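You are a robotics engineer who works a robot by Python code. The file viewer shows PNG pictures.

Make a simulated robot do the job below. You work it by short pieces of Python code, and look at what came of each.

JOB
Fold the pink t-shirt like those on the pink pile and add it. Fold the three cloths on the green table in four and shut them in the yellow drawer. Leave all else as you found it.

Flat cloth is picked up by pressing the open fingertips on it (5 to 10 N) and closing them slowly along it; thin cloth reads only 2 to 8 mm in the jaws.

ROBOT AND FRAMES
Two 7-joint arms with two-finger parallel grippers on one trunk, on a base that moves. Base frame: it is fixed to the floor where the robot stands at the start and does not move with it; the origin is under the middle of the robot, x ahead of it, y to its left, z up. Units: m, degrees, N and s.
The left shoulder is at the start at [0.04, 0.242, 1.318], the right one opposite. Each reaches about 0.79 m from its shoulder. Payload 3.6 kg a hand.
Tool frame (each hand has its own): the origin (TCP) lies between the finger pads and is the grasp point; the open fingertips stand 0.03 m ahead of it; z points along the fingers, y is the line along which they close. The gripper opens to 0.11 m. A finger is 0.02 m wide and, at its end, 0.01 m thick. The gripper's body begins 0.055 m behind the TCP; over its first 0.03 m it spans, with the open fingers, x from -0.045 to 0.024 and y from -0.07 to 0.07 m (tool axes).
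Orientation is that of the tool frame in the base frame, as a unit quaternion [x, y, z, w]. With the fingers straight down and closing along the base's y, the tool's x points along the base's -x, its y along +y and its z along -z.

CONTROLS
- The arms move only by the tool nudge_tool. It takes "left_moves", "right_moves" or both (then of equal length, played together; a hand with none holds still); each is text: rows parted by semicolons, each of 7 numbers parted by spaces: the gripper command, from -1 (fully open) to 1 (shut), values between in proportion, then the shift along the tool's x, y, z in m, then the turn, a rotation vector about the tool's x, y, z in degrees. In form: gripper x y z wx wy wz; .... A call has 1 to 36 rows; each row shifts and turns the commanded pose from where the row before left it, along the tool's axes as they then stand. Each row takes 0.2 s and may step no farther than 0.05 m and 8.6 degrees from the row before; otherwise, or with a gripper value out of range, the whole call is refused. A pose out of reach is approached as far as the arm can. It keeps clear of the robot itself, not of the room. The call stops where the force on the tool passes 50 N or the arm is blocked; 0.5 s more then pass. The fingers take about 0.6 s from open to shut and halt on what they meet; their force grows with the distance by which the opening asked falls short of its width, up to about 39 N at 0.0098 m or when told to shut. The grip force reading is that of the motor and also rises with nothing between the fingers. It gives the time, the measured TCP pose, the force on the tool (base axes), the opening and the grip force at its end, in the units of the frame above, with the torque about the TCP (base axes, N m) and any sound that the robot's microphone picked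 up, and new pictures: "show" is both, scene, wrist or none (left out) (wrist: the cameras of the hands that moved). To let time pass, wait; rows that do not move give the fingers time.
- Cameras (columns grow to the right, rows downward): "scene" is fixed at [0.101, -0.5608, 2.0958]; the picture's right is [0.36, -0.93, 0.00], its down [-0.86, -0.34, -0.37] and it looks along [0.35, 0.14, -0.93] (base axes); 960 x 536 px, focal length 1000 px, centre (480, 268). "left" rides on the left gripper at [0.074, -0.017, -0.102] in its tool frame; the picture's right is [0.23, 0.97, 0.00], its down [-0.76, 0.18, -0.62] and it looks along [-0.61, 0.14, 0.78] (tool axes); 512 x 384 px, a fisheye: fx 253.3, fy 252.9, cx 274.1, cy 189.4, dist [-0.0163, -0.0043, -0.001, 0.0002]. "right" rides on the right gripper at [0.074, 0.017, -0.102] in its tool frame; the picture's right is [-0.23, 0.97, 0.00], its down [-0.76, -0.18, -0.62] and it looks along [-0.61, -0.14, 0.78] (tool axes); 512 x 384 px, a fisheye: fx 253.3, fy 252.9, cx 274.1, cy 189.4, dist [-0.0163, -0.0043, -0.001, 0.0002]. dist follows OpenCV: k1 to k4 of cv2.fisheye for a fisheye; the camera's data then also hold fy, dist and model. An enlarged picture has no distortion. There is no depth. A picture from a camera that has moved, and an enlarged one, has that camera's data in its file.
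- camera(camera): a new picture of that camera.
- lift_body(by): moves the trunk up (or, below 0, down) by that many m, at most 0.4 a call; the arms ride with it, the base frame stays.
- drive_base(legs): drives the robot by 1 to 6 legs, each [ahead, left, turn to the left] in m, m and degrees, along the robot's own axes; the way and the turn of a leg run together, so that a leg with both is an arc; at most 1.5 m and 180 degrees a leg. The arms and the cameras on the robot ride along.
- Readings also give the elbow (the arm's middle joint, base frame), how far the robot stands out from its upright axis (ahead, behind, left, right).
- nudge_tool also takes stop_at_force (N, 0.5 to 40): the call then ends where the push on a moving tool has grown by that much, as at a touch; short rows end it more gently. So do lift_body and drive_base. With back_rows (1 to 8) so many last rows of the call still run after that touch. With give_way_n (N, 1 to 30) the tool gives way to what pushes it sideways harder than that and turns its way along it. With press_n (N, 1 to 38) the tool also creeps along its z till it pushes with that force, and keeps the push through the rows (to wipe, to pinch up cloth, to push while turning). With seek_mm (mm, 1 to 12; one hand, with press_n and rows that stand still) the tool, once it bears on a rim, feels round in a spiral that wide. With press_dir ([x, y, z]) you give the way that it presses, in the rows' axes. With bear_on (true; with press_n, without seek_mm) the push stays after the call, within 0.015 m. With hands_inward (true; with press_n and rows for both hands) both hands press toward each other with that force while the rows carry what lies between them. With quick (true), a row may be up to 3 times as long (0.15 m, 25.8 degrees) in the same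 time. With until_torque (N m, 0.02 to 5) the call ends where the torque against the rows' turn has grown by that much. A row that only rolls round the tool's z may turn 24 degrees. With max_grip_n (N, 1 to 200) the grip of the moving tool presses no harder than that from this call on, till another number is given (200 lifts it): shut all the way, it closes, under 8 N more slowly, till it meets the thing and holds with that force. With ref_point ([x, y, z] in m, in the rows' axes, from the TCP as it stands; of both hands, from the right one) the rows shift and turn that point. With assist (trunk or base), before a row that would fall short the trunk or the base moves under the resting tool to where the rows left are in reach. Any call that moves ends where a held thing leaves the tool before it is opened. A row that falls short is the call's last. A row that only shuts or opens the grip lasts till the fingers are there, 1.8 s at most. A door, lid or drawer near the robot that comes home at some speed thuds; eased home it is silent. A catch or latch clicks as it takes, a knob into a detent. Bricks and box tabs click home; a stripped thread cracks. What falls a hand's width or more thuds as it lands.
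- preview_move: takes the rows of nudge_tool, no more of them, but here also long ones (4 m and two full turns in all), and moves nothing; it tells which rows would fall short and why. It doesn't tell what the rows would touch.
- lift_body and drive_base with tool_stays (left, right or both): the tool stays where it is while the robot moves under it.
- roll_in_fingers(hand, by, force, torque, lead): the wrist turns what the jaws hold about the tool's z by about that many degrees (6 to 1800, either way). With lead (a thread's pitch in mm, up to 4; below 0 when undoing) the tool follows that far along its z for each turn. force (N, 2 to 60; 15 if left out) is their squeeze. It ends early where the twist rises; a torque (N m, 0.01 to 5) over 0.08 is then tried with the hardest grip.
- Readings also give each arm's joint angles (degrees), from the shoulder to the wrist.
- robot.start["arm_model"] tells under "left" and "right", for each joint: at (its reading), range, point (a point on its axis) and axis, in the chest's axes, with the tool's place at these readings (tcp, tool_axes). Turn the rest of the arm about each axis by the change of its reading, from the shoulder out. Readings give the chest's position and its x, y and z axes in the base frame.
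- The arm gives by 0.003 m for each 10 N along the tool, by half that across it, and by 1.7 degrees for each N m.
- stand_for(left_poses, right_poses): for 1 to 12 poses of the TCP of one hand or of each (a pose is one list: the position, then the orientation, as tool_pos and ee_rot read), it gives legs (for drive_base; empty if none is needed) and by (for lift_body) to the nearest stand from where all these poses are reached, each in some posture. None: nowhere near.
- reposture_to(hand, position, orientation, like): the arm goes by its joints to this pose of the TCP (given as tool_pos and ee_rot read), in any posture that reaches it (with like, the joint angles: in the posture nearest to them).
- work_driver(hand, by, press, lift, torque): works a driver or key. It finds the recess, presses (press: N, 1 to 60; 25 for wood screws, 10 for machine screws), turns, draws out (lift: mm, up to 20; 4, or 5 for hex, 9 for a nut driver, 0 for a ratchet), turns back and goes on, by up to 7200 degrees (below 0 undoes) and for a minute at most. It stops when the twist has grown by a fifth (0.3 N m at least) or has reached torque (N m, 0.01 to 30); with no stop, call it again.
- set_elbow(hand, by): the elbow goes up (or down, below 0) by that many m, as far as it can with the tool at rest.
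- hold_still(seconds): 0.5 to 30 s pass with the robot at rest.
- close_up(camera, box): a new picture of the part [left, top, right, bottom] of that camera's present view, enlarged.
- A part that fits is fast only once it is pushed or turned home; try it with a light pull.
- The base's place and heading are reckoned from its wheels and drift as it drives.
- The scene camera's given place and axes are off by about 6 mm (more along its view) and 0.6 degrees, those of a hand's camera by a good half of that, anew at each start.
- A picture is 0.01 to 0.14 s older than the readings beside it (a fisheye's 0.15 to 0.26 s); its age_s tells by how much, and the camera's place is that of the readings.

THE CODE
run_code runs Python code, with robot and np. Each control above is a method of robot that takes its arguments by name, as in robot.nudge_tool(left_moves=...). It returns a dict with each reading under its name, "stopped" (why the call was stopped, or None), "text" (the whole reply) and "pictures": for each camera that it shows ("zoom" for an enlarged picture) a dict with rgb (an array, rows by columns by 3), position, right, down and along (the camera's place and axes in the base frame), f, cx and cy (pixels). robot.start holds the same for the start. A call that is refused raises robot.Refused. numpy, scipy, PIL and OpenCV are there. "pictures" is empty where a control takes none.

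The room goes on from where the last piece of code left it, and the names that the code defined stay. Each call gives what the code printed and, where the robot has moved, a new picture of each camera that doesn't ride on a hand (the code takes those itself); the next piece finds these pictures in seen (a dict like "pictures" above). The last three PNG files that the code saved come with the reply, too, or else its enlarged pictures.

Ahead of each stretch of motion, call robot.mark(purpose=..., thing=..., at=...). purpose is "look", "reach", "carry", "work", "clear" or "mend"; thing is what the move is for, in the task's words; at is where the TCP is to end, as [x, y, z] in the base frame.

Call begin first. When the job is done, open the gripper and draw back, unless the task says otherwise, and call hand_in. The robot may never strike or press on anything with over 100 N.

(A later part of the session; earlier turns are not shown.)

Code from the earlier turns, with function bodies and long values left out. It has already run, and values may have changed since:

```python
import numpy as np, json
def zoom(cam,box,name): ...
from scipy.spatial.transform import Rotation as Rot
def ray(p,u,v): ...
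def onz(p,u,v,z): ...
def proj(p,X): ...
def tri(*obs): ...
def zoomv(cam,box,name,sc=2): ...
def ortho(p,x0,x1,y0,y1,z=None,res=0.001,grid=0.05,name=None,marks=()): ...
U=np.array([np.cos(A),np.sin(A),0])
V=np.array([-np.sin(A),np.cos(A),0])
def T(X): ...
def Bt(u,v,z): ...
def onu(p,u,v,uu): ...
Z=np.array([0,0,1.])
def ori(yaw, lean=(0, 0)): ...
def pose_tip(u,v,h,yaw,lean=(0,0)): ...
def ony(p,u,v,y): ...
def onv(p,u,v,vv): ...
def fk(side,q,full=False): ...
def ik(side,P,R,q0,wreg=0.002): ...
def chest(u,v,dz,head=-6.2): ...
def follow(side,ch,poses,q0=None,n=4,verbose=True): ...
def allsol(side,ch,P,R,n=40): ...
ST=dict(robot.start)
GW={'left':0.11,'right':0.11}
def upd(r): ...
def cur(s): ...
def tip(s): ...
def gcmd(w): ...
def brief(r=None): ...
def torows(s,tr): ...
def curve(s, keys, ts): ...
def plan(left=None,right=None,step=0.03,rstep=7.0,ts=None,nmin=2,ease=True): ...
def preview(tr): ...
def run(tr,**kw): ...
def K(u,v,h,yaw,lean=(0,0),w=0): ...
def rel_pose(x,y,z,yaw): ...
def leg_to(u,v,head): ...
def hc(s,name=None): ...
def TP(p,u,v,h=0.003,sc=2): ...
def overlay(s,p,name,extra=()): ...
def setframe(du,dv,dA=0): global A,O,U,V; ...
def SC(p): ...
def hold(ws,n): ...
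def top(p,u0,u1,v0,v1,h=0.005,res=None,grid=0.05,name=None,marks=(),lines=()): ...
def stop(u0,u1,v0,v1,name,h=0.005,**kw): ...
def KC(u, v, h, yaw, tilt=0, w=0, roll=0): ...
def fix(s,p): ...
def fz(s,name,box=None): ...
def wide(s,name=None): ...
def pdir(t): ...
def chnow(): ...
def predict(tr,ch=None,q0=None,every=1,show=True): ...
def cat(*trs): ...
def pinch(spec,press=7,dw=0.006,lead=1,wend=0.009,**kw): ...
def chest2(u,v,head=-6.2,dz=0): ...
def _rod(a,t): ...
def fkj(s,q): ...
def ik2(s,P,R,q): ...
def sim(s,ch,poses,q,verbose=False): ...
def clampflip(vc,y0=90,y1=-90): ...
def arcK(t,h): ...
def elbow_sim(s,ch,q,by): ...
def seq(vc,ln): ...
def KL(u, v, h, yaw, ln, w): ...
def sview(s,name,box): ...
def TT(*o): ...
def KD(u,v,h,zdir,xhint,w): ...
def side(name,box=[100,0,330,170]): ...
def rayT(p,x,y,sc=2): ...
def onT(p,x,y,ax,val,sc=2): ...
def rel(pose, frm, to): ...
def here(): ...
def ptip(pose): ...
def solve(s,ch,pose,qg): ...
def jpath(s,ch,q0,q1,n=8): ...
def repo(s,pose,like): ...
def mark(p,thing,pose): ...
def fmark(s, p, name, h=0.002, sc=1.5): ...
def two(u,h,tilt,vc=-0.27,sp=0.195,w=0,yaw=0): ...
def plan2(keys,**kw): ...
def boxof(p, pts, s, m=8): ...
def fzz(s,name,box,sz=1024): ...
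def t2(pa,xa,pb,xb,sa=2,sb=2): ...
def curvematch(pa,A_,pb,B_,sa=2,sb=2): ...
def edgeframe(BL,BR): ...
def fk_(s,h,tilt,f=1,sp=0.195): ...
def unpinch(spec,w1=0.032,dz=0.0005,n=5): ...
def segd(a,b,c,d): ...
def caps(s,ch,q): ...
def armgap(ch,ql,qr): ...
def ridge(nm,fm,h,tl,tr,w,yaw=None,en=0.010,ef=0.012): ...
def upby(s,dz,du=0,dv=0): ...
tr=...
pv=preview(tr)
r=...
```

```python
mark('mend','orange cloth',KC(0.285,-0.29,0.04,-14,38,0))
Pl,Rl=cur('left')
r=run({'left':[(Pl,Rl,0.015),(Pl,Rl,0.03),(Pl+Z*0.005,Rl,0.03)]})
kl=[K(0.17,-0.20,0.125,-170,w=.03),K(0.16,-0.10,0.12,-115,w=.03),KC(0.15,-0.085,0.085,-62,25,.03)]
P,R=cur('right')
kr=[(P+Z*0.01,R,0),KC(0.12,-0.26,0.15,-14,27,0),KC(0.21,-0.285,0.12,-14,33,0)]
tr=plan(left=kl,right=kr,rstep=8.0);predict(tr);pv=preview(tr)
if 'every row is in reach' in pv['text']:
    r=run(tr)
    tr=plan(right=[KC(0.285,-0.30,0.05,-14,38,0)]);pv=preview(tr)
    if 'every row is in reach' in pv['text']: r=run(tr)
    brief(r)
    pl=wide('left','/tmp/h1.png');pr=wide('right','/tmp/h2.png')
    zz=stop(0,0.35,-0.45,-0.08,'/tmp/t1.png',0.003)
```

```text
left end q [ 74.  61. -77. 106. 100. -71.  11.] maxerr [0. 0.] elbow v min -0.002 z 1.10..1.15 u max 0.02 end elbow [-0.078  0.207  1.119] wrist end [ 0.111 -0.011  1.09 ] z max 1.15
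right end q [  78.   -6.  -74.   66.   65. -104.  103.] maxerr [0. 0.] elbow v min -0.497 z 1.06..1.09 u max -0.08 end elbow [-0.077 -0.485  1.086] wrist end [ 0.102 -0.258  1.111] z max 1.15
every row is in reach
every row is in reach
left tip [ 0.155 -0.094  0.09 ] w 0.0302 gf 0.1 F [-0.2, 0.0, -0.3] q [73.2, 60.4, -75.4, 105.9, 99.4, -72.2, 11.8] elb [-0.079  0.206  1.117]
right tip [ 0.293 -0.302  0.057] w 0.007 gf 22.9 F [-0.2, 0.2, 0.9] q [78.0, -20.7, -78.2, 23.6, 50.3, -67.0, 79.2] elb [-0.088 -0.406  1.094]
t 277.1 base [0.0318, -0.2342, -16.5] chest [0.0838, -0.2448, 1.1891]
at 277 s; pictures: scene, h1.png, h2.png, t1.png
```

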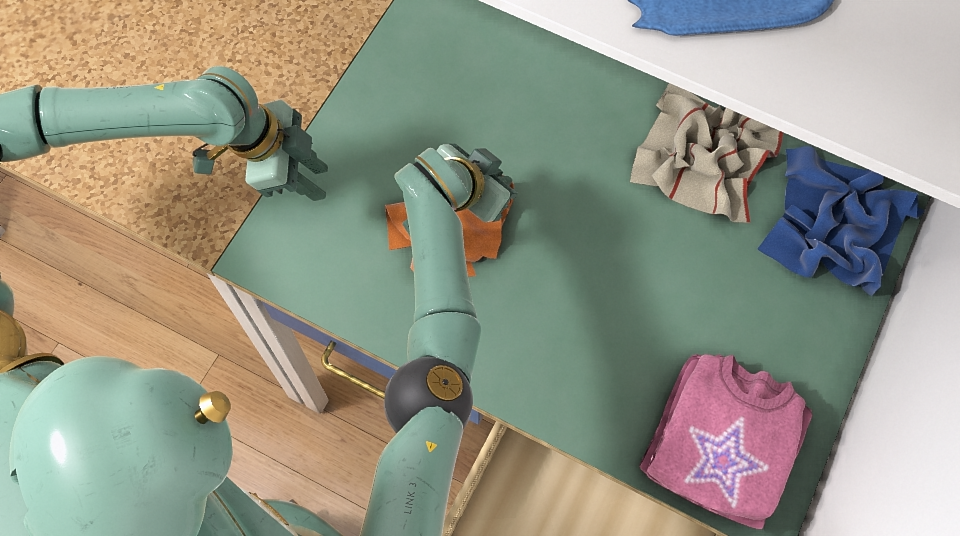

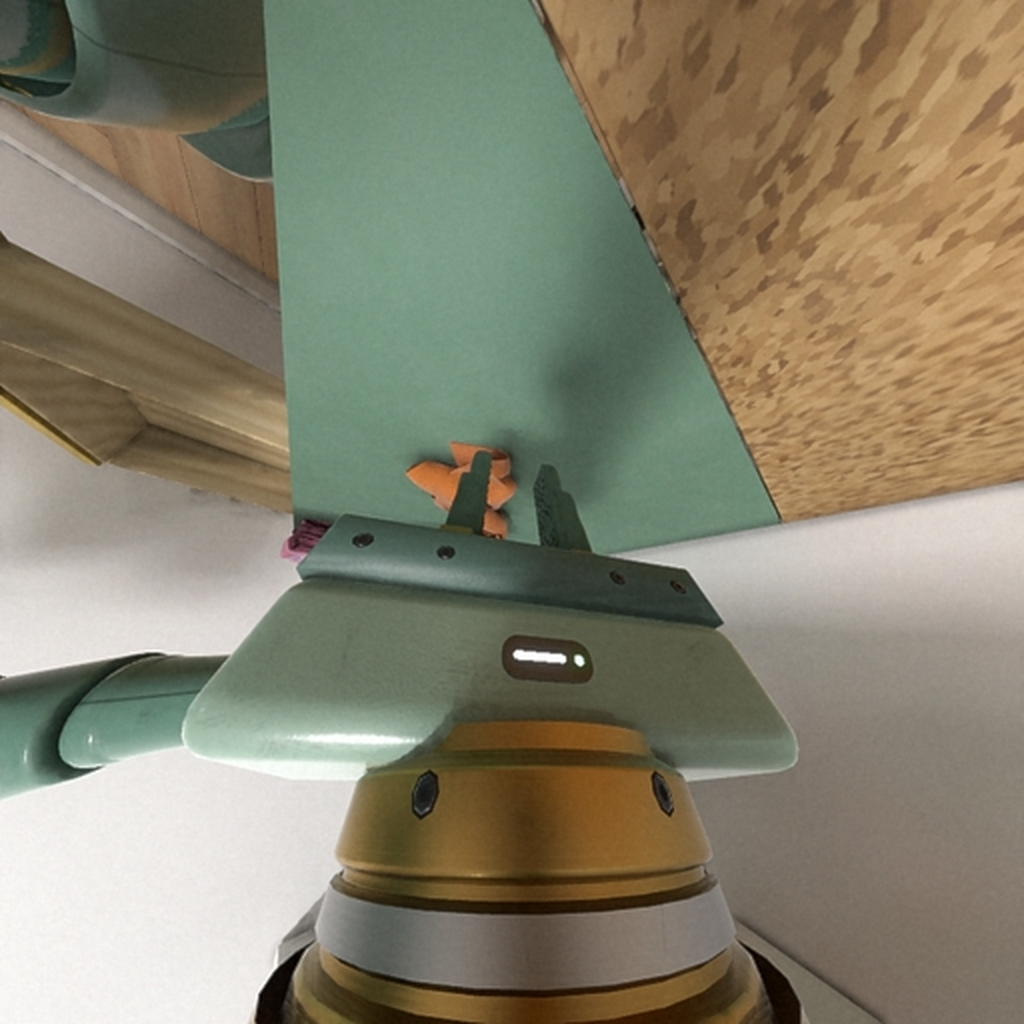

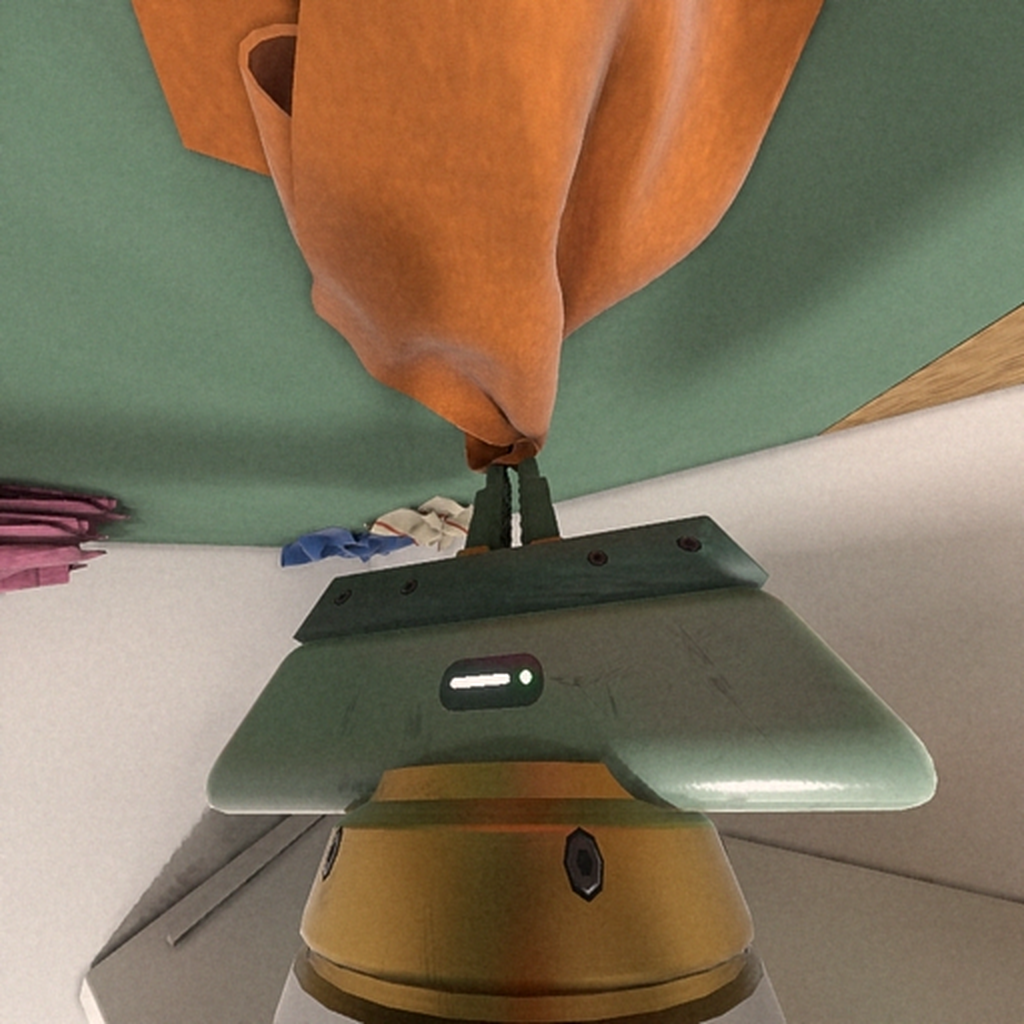

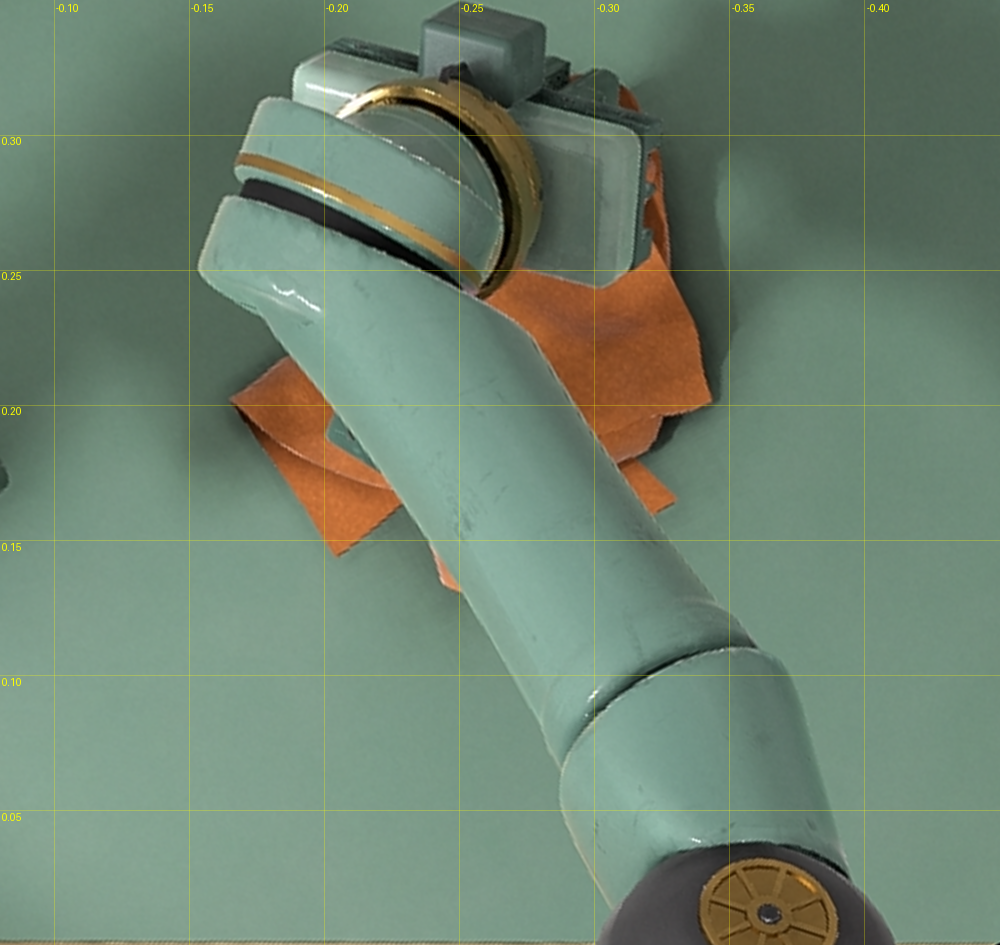

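```python
P,R=cur('right')
k=KC(0.12,-0.43,0.085,15,30,0.03);mark('mend','orange cloth',k)
tr=plan(right=[KC(0.262,-0.34,0.095,-8,36,0.035),k],ts=[0,.35,1])
r=run({'right':[(P,R,0.02),(P,R,0.035),(P,R,0.035)]})
r=run(plan(right=[KC(0.262,-0.34,0.095,-8,36,0.035),k],ts=[0,.35,1]));brief(r)
zz=stop(0.05,0.38,-0.42,-0.09,'/tmp/t1.png',0.003)
pl=fz('left','/tmp/h1.png',[180,100,330,230]);pr=fzz('right','/tmp/h2.png',[230,40,440,250])
```

```text
left tip [ 0.155 -0.093  0.09 ] w 0.0302 gf 0.1 F [-0.3, 0.0, -0.5] q [73.1, 60.4, -75.4, 105.9, 99.4, -72.1, 11.7] elb [-0.079  0.206  1.117]
right tip [ 0.129 -0.427  0.089] w 0.0319 gf 0.1 F [0.2, 0.1, 0.5] q [70.1, 33.2, -73.5, 105.1, 72.9, -87.7, 69.5] elb [-0.157 -0.683  1.063]
t 280.7 base [0.0318, -0.2342, -16.5] chest [0.0836, -0.2448, 1.1894]
at 281 s; pictures: scene, t1.png, h1.png, h2.png
```

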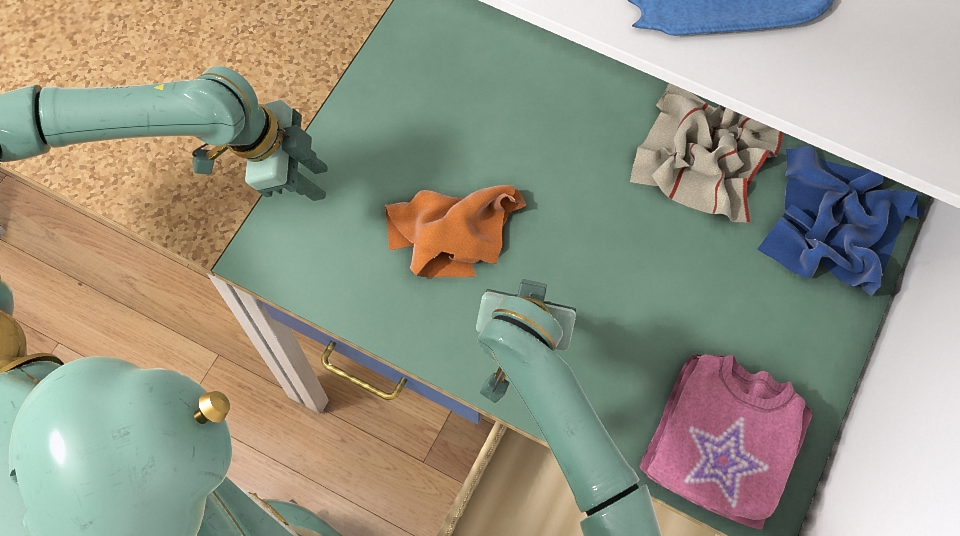

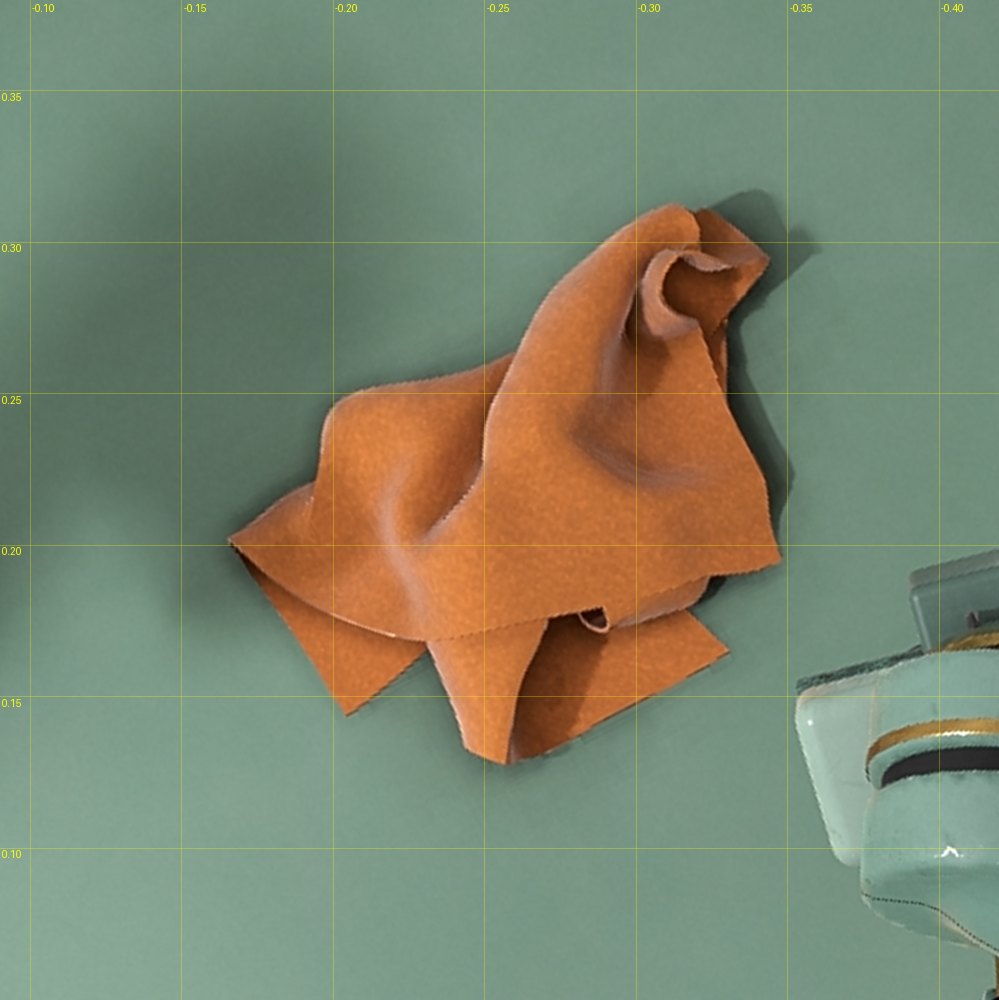

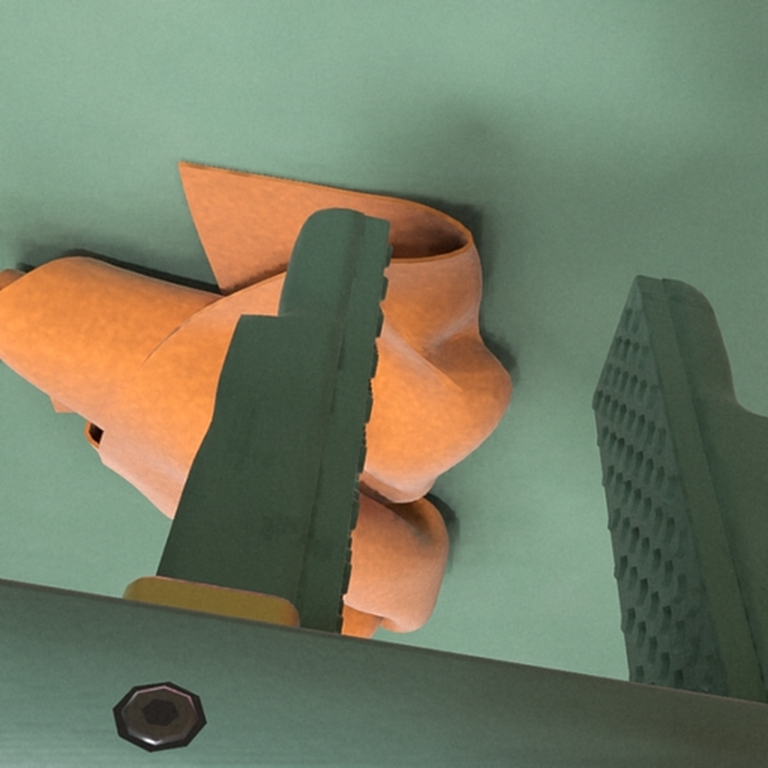

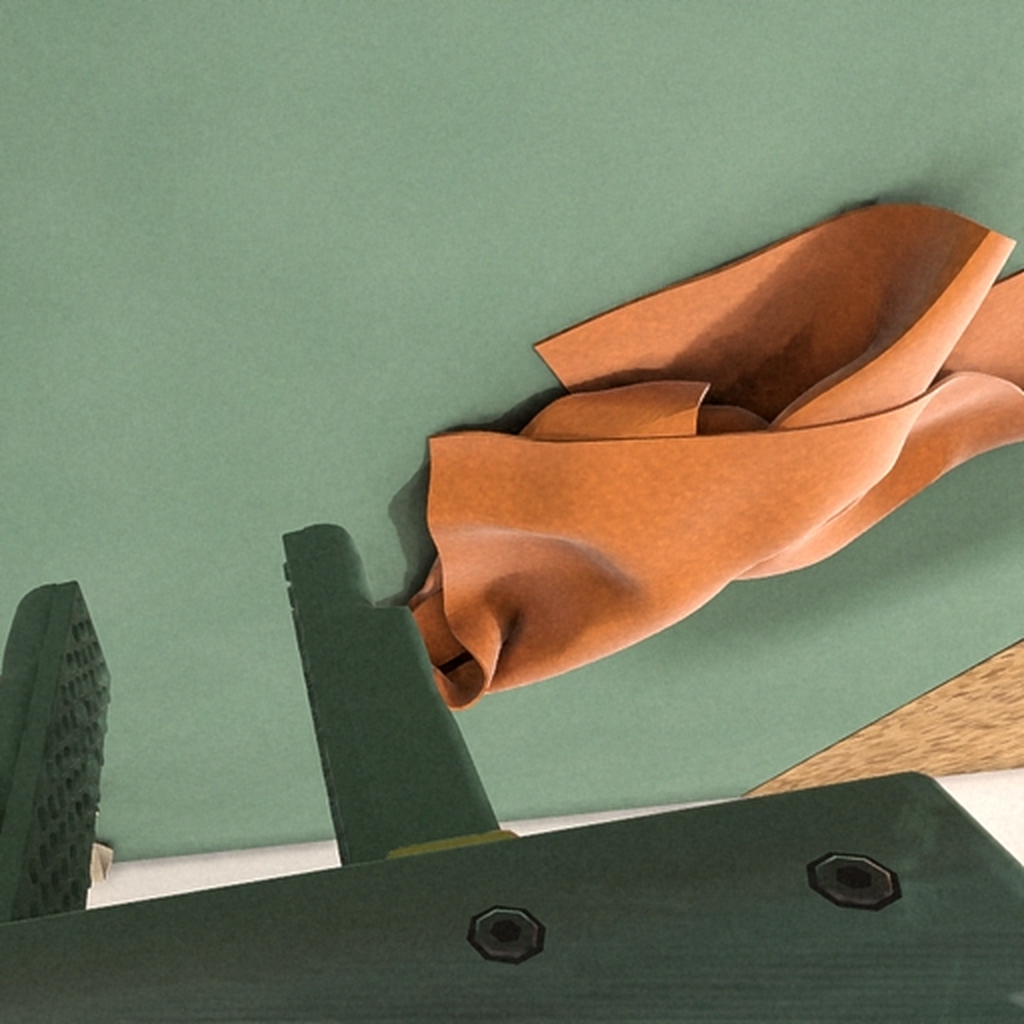

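```python
def cornerpt(cn,e2,side,along=0.026,inside=0.007):
    # cn corner, e2 a further point on the held edge; side 'right': cloth lies on the far side of the edge going left
    cn=np.array(cn,float);d=(np.array(e2)-cn);d/=np.linalg.norm(d);dd=d if side=='right' else -d
    nrm=np.array([dd[1],-dd[0]]);return cn+along*d+inside*nrm,-np.degrees(np.arctan2(dd[0],dd[1]))
cn=TP(pr,534,346,0.002);e2=TP(pr,740,262,0.002);print(cn,e2)
cpt,yw=cornerpt(cn,e2,'right');print(cpt,yw)
k=KC(*cpt,0.018,yw,30,0.03);mark('mend','orange cloth',k)
r=run(plan(right=[KC(cpt[0]-0.012,cpt[1]-0.02,0.05,yw,30,0.03),k],ts=[0,.7,1]));brief(r)
pr=fz('right','/tmp/h1.png');fmark('right',pr,'/tmp/h1.png')
```

```text
[ 0.159 -0.33 ] [ 0.137 -0.29 ]
[ 0.15260362 -0.30384496] 28.810793742973033
left tip [ 0.155 -0.094  0.09 ] w 0.0302 gf 0.1 F [-0.2, -0.1, -0.5] q [73.2, 60.4, -75.4, 105.9, 99.4, -72.2, 11.7] elb [-0.079  0.206  1.117]
right tip [ 0.16  -0.3    0.024] w 0.0319 gf 0.1 F [0.0, -0.1, 0.7] q [66.5, 12.4, -77.4, 82.7, 64.8, -75.3, 52.1] elb [-0.118 -0.58   1.028]
t 282.6 base [0.0318, -0.2342, -16.5] chest [0.0835, -0.2449, 1.1895]
at 283 s; pictures: scene, h1.png
```

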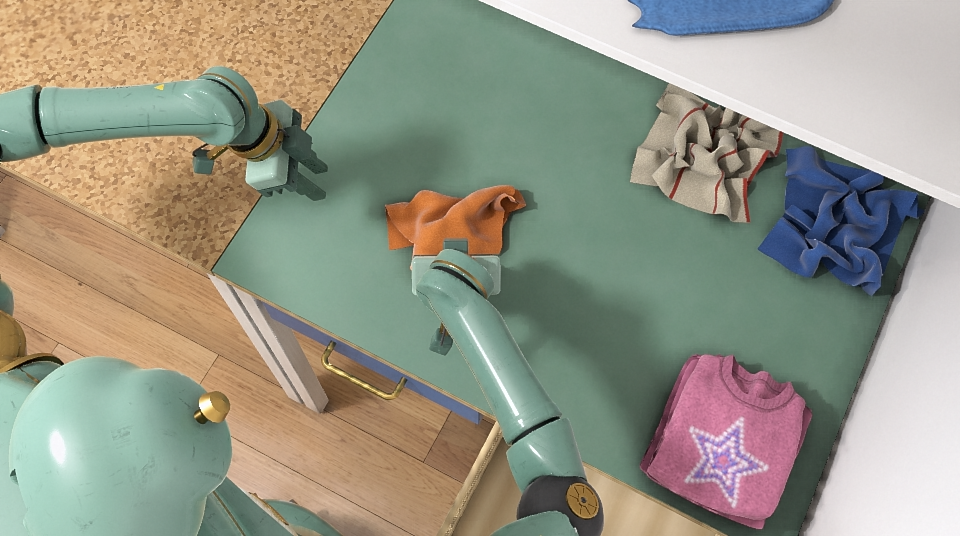

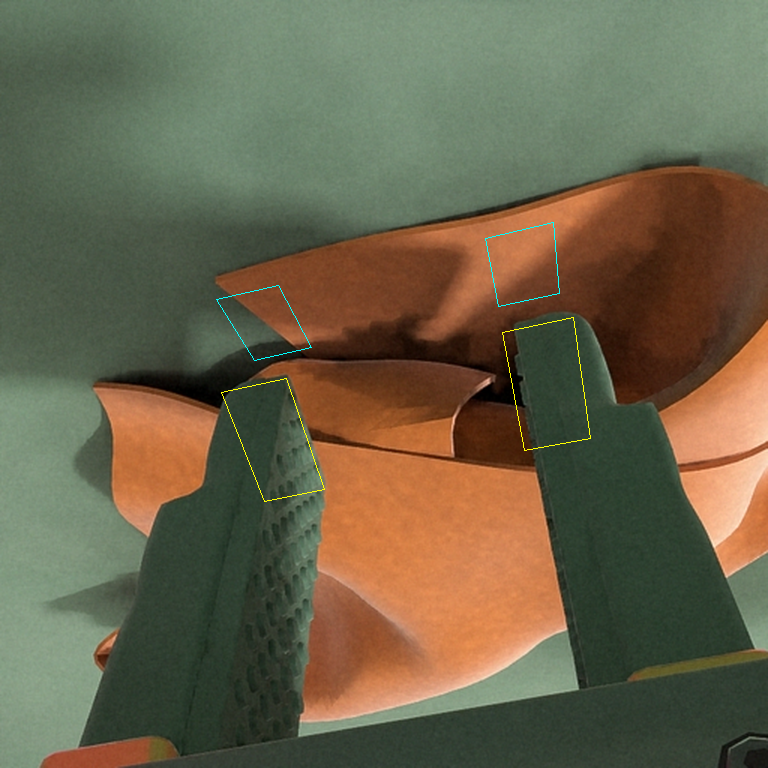

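```python
def dopinch(s,cpt,yw,tilt=30,w=0.03,h=0.005,sh=0):
    r=run(plan(**{s:[KC(*cpt,h+0.007,yw,tilt,w),KC(*cpt,h,yw,tilt,w)]},nmin=2,ease=False))
    r=run(hold({s:w},2),press_n=7,press_dir=pdir(tilt));print('pressed',tip(s),ST[s+'_ft_force'])
    r=pinch({s:sh},press=7,press_dir=pdir(tilt));print('pinched',tip(s),'w',ST[s+'_gripper_width'],'gf',ST[s+'_grip_force'],ST['time_s']);return r
a=np.radians(yw);cpt2=cpt+0.004*np.array([-np.sin(a),np.cos(a)])+0.001*np.array([np.cos(a),np.sin(a)])
r=dopinch('right',cpt2,yw)
pr=fz('right','/tmp/h1.png')
if ST['right_grip_force']>8:
    k=KC(0.10,-0.46,0.035,10,30,0);mark('mend','orange cloth',k)
    r=run(plan(right=[KC(0.14,-0.33,0.025,25,30,0),k],ts=[0,.2,1],step=0.02));brief(r)
    zz=stop(0.0,0.38,-0.5,-0.1,'/tmp/t1.png',0.003)
```

```text
pressed [ 0.159 -0.295  0.007] [0.9, -0.1, 4.1]
pinched [ 0.159 -0.295  0.007] w 0.0022 gf 18.3 293.5
left tip [ 0.155 -0.093  0.09 ] w 0.0302 gf 0.0 F [-0.2, 0.0, -0.4] q [73.1, 60.4, -75.4, 105.9, 99.4, -72.1, 11.7] elb [-0.079  0.206  1.117]
right tip [ 0.109 -0.459  0.039] w 0.0022 gf 17.8 F [-0.2, 0.3, 0.8] q [62.4, 37.3, -73.7, 106.6, 63.5, -83.7, 71.9] elb [-0.188 -0.697  1.038]
t 295.9 base [0.0318, -0.2342, -16.5] chest [0.0835, -0.2451, 1.1897]
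at 296 s; pictures: scene, h1.png, t1.png
```

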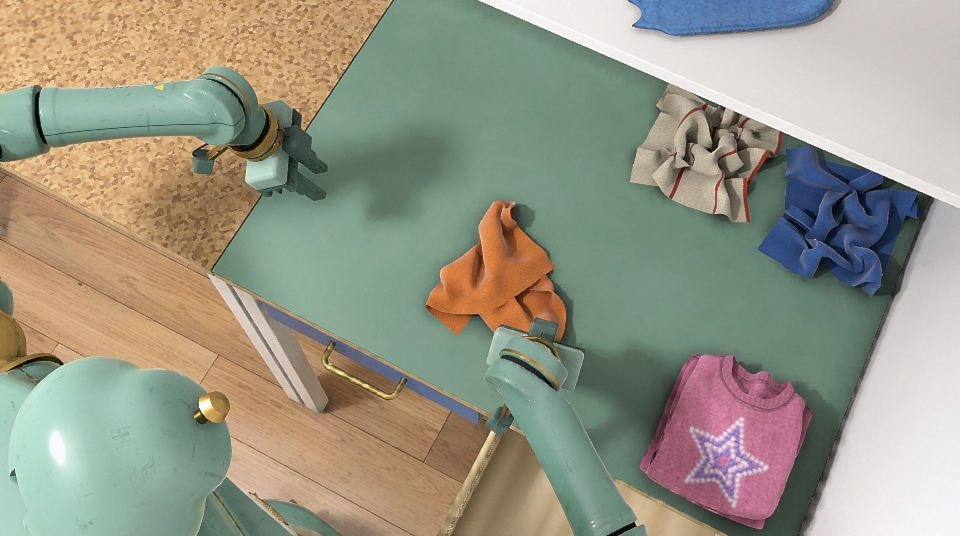

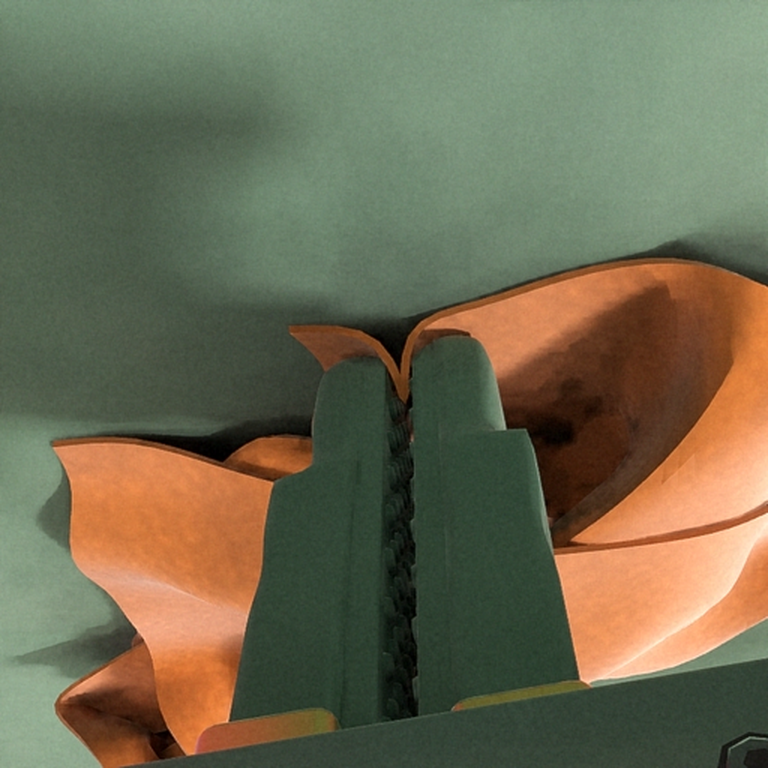

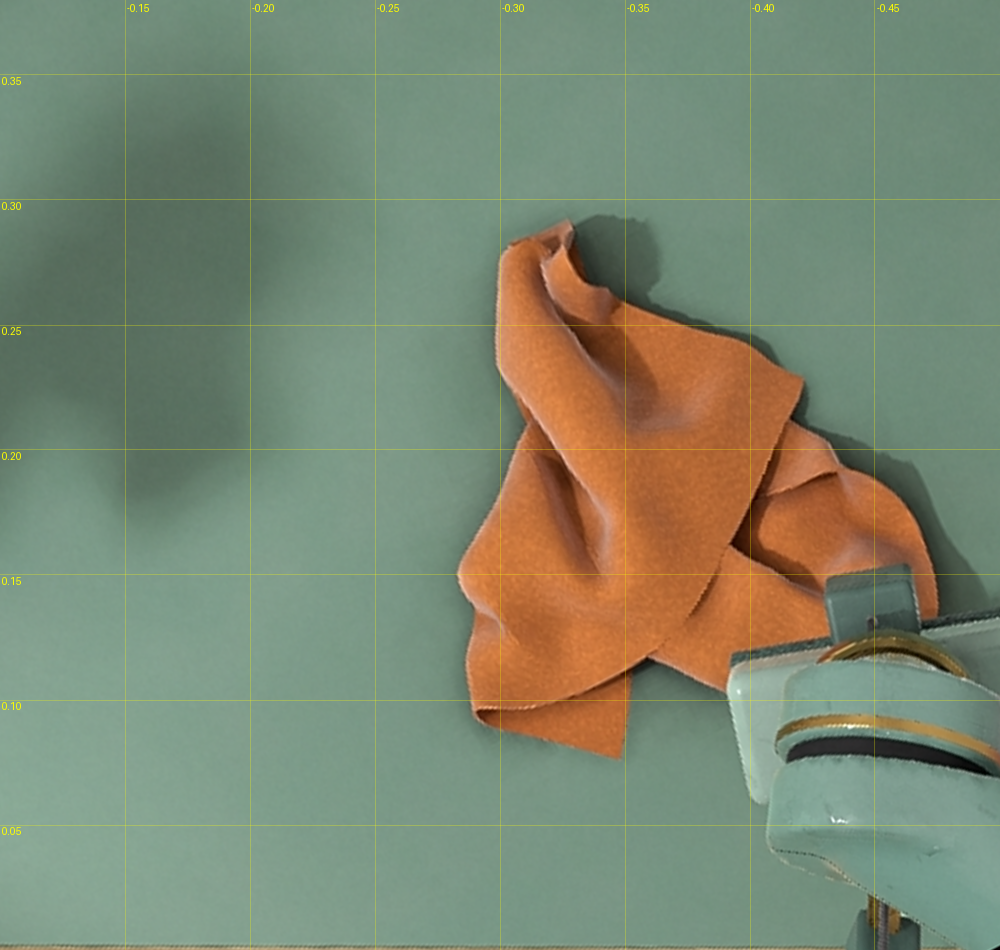

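```python
cpt,yw=cornerpt((0.075,-0.346),(0.091,-0.29),'right',along=0.024);print(cpt,yw)
a=np.radians(yw);nn=np.array([np.cos(a),np.sin(a)])
kl=KC(*(cpt-0.02*nn),0.012,yw,38,0.028);mark('mend','orange cloth',kl)
P,R=cur('right');R2=Rot.from_rotvec(np.radians(25)*U).as_matrix()@R;tp=P+0.03*R[:,2];kr=(tp-0.03*R2[:,2],R2,0)
print('right wrist',T(tp-0.22*R2[:,2]))
tr=plan(left=[KC(0.07,-0.24,0.06,-28,34,0.028),kl],right=[kr,kr],ts=[0,.65,1]);qq=predict(tr);print(armgap(chnow(),qq['left'],qq['right']));pv=preview(tr)
if 'every row is in reach' in pv['text']:
    r=run(tr);brief(r)
    pl=fz('left','/tmp/h1.png');fmark('left',pl,'/tmp/h1.png')
```

```text
[ 0.08832397 -0.32484647] -15.945395900922858
right wrist [ 0.001 -0.556  1.005]
left end q [  57.   17.  -84.  107.   47. -106.  113.] maxerr [0. 0.] elbow v min 0.005 z 0.99..1.12 u max -0.04 end elbow [-0.045  0.005  0.989] wrist end [-0.054 -0.284  0.993] z max 1.09
right end q [ 55.  45. -66. 103.  75. -54.  52.] maxerr [0. 0.] elbow v min -0.726 z 1.03..1.04 u max -0.19 end elbow [-0.232 -0.726  1.033] wrist end [ 0.001 -0.556  1.005] z max 1.03
(np.float64(0.057), 'body', 'body')
every row is in reach
left tip [ 0.076 -0.321  0.017] w 0.0272 gf 0.1 F [-0.3, 0.1, -0.3] q [59.8, 17.8, -86.2, 107.4, 48.0, -105.2, 115.2] elb [-0.039  0.006  0.997]
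right tip [ 0.109 -0.459  0.039] w 0.0022 gf 17.4 F [0.1, 0.1, 0.4] q [55.1, 45.4, -65.9, 102.6, 75.0, -54.2, 51.5] elb [-0.232 -0.726  1.032]
t 298.7 base [0.0318, -0.2342, -16.5] chest [0.0836, -0.2453, 1.1892]
at 299 s; pictures: scene, h1.png
```

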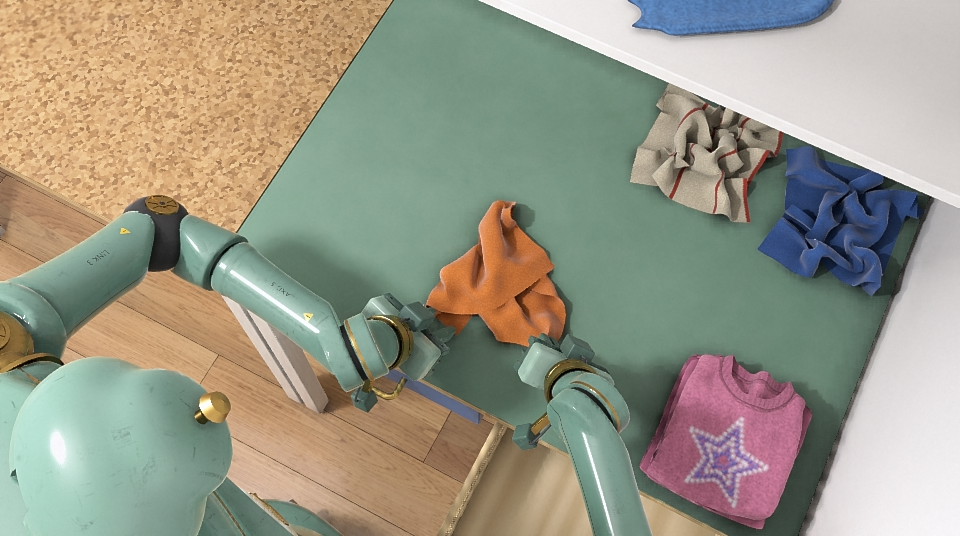

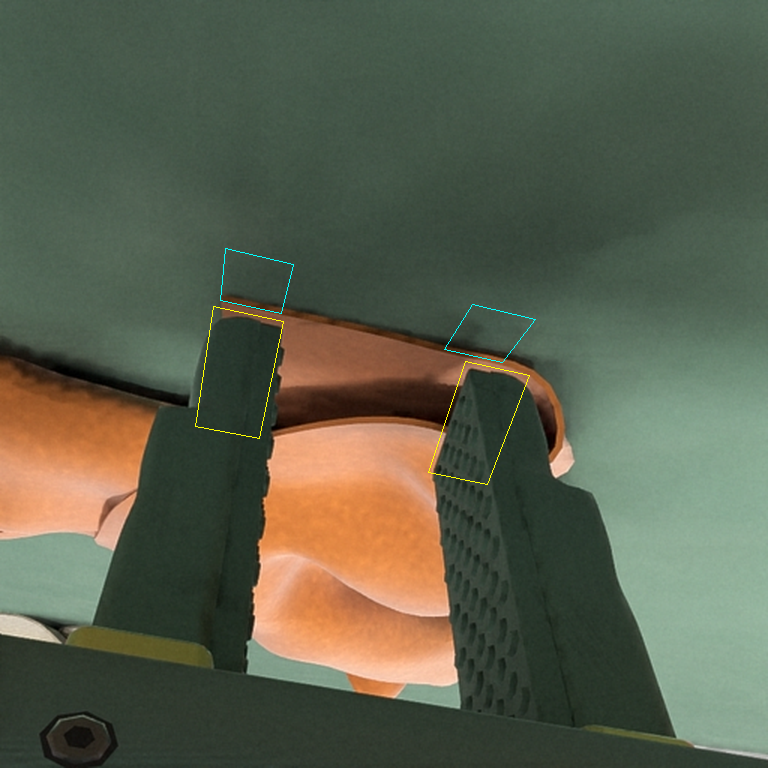

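```python
cn=TP(pl,222,298,0.002,1.5);e2=TP(pl,480,352,0.002,1.5);print(cn,e2)
cpt,yw2=cornerpt(cn,e2,'right',along=0.0235,inside=0.007);print(cpt,yw2)
r=run(plan(left=[KC(*(cpt-0.012*nn),0.0055,yw,38,0.028),KC(*cpt,0.005,yw,38,0.028)],nmin=3,ease=False,step=0.008))
r=run(hold({'left':0.028},2),press_n=7,press_dir=pdir(38));brief(r)
pl=fz('left','/tmp/h1.png');pr=wide('right','/tmp/h2.png')
```

```text
[ 0.076 -0.346] [ 0.087 -0.304]
[ 0.08872555 -0.32504027] -14.676393137450013
left tip [ 0.097 -0.327  0.008] w 0.0272 gf 0.1 F [-0.9, 1.0, 5.6] q [60.5, 16.5, -86.1, 101.7, 46.3, -99.7, 111.2] elb [-0.036 -0.002  1.   ]
right tip [ 0.109 -0.459  0.039] w 0.0022 gf 18.6 F [-0.1, 0.3, 0.3] q [55.1, 45.4, -65.9, 102.6, 75.0, -54.2, 51.5] elb [-0.232 -0.726  1.032]
t 300.7 base [0.0318, -0.2342, -16.5] chest [0.0831, -0.245, 1.1893]
at 301 s; pictures: scene, h1.png, h2.png
```

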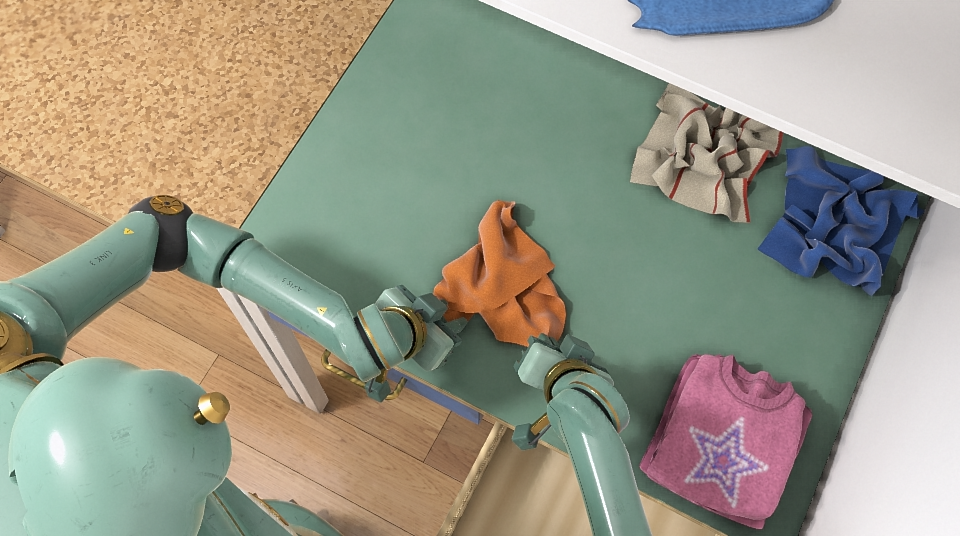

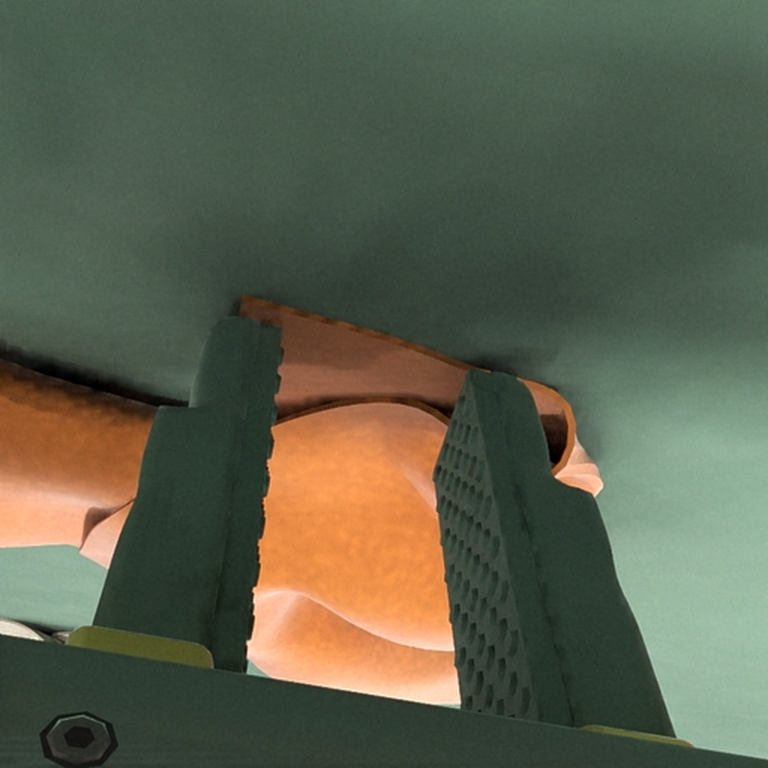

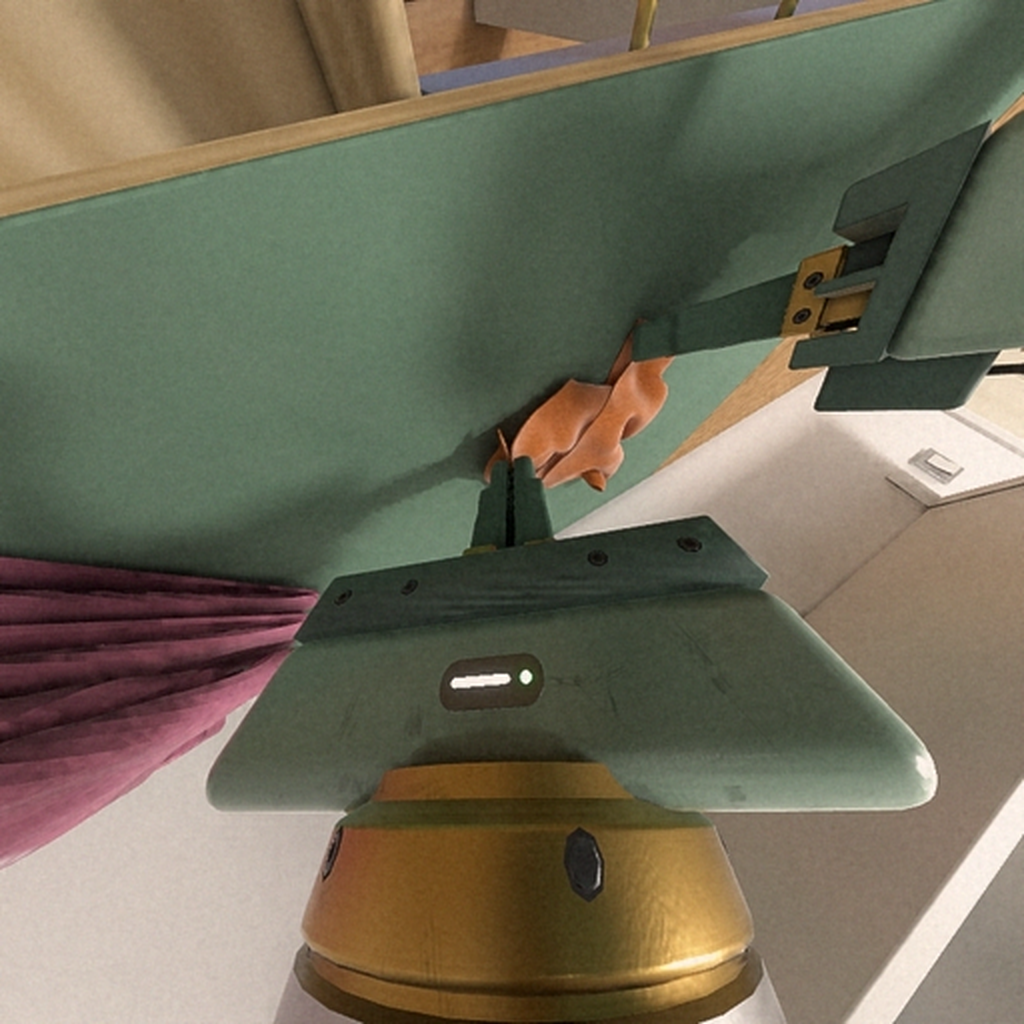

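```python
r=pinch({'left':1},press=7,press_dir=pdir(38));brief(r)
pl=fz('left','/tmp/h1.png');pr=fzz('right','/tmp/h2.png',[280,40,440,200])
```

```text
left tip [ 0.099 -0.317  0.008] w 0.0022 gf 4.8 F [-1.0, -2.0, 7.0] q [60.4, 18.5, -86.0, 103.2, 45.8, -98.9, 110.6] elb [-0.037  0.009  1.001]
right tip [ 0.109 -0.46   0.039] w 0.0022 gf 18.5 F [0.2, 0.0, 0.4] q [55.1, 45.4, -65.9, 102.6, 75.0, -54.2, 51.5] elb [-0.232 -0.726  1.032]
t 302.2 base [0.0318, -0.2342, -16.5] chest [0.0831, -0.2453, 1.1892]
at 302 s; pictures: scene, h1.png, h2.png
```

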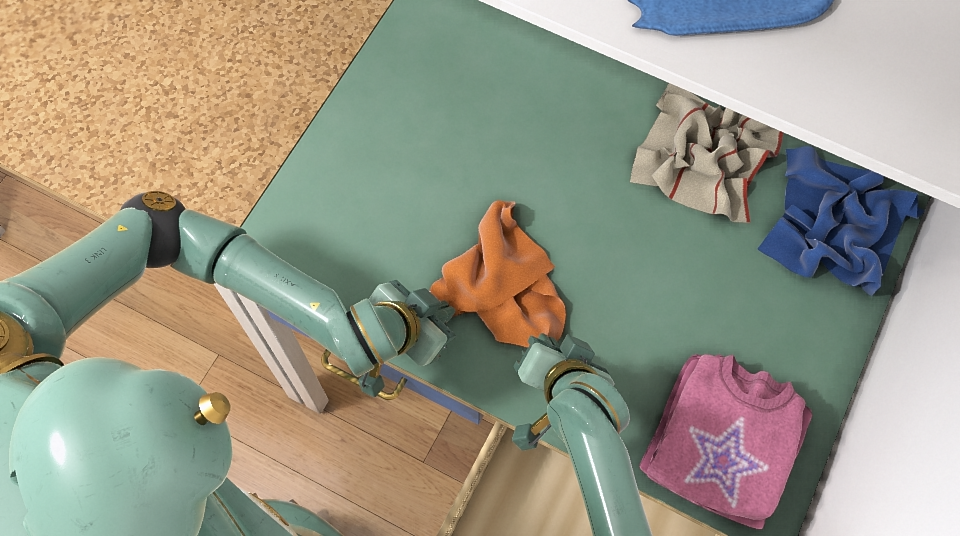

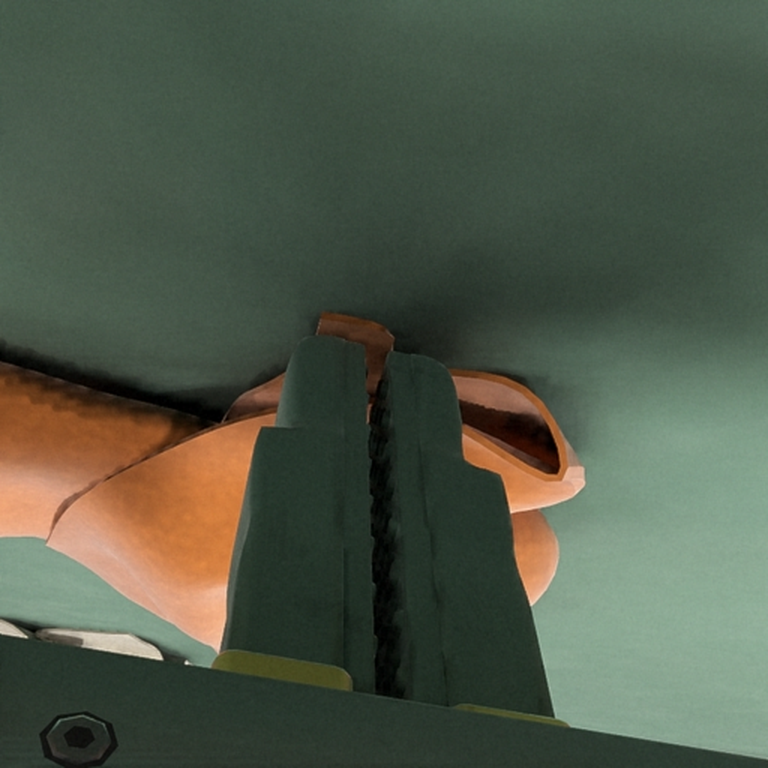

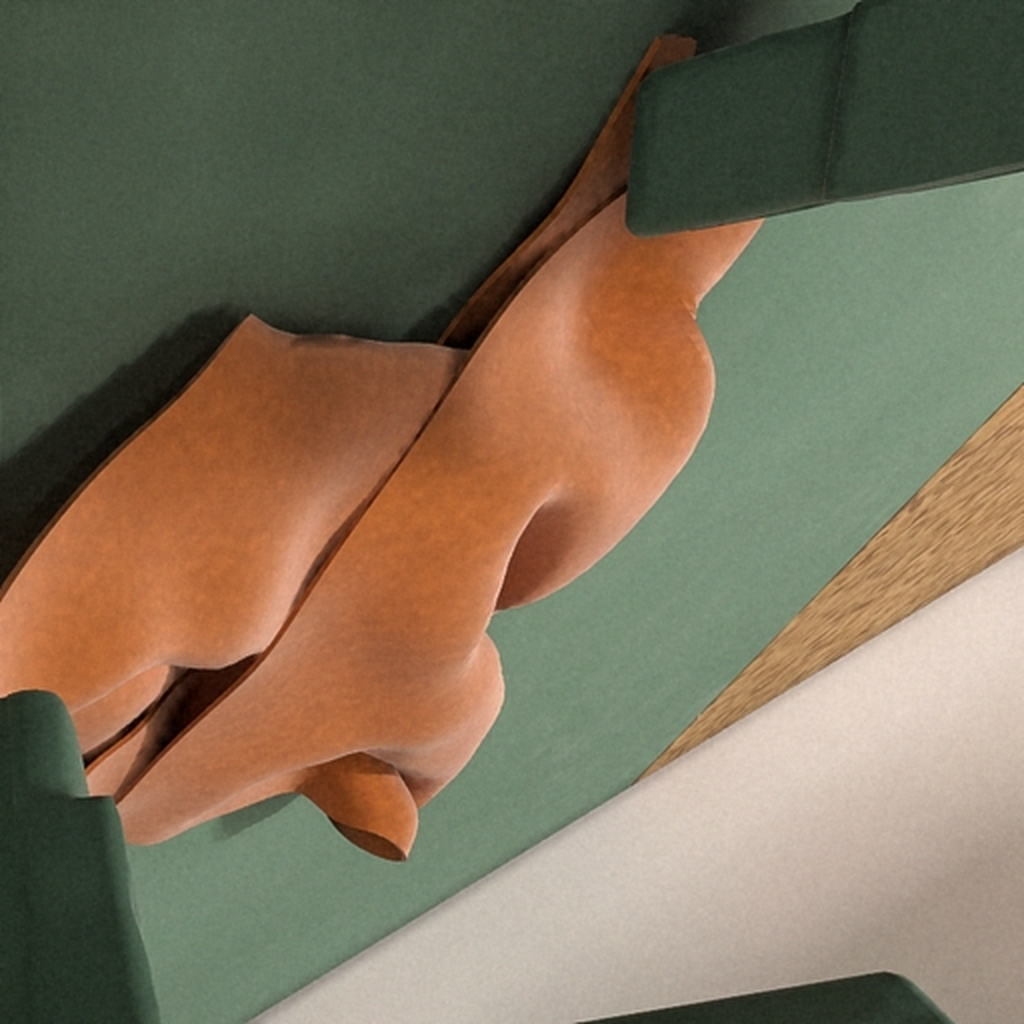

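```python
k=KC(0.08,-0.265,0.04,-35,35,0);mark('mend','orange cloth',k)
r=run(plan(left=[KC(0.088,-0.31,0.02,-18,38,0),k],ts=[0,.3,1],step=0.02));brief(r)
pl=fz('left','/tmp/h1.png');pr=fzz('right','/tmp/h2.png',[260,20,460,220])
```

```text
STOPPED stopped in row 4 (left hand): the held thing left the tool; the commanded pose is now the measured one
STOPPED stopped in row 4 (left hand): the held thing left the tool; the commanded pose is now the measured one
left tip [ 0.091 -0.29   0.038] w 0.0008 gf 0.0 F [-0.3, -0.2, -0.6] q [64.4, 28.5, -85.0, 113.7, 52.2, -91.9, 96.1] elb [-0.029  0.061  1.027]
right tip [ 0.109 -0.46   0.039] w 0.0022 gf 17.8 F [0.1, 0.0, 0.3] q [55.1, 45.5, -65.9, 102.6, 75.1, -54.2, 51.5] elb [-0.232 -0.726  1.032]
t 303.3 base [0.0318, -0.2342, -16.5] chest [0.0836, -0.2452, 1.189]
at 303 s; pictures: scene, h1.png, h2.png
```

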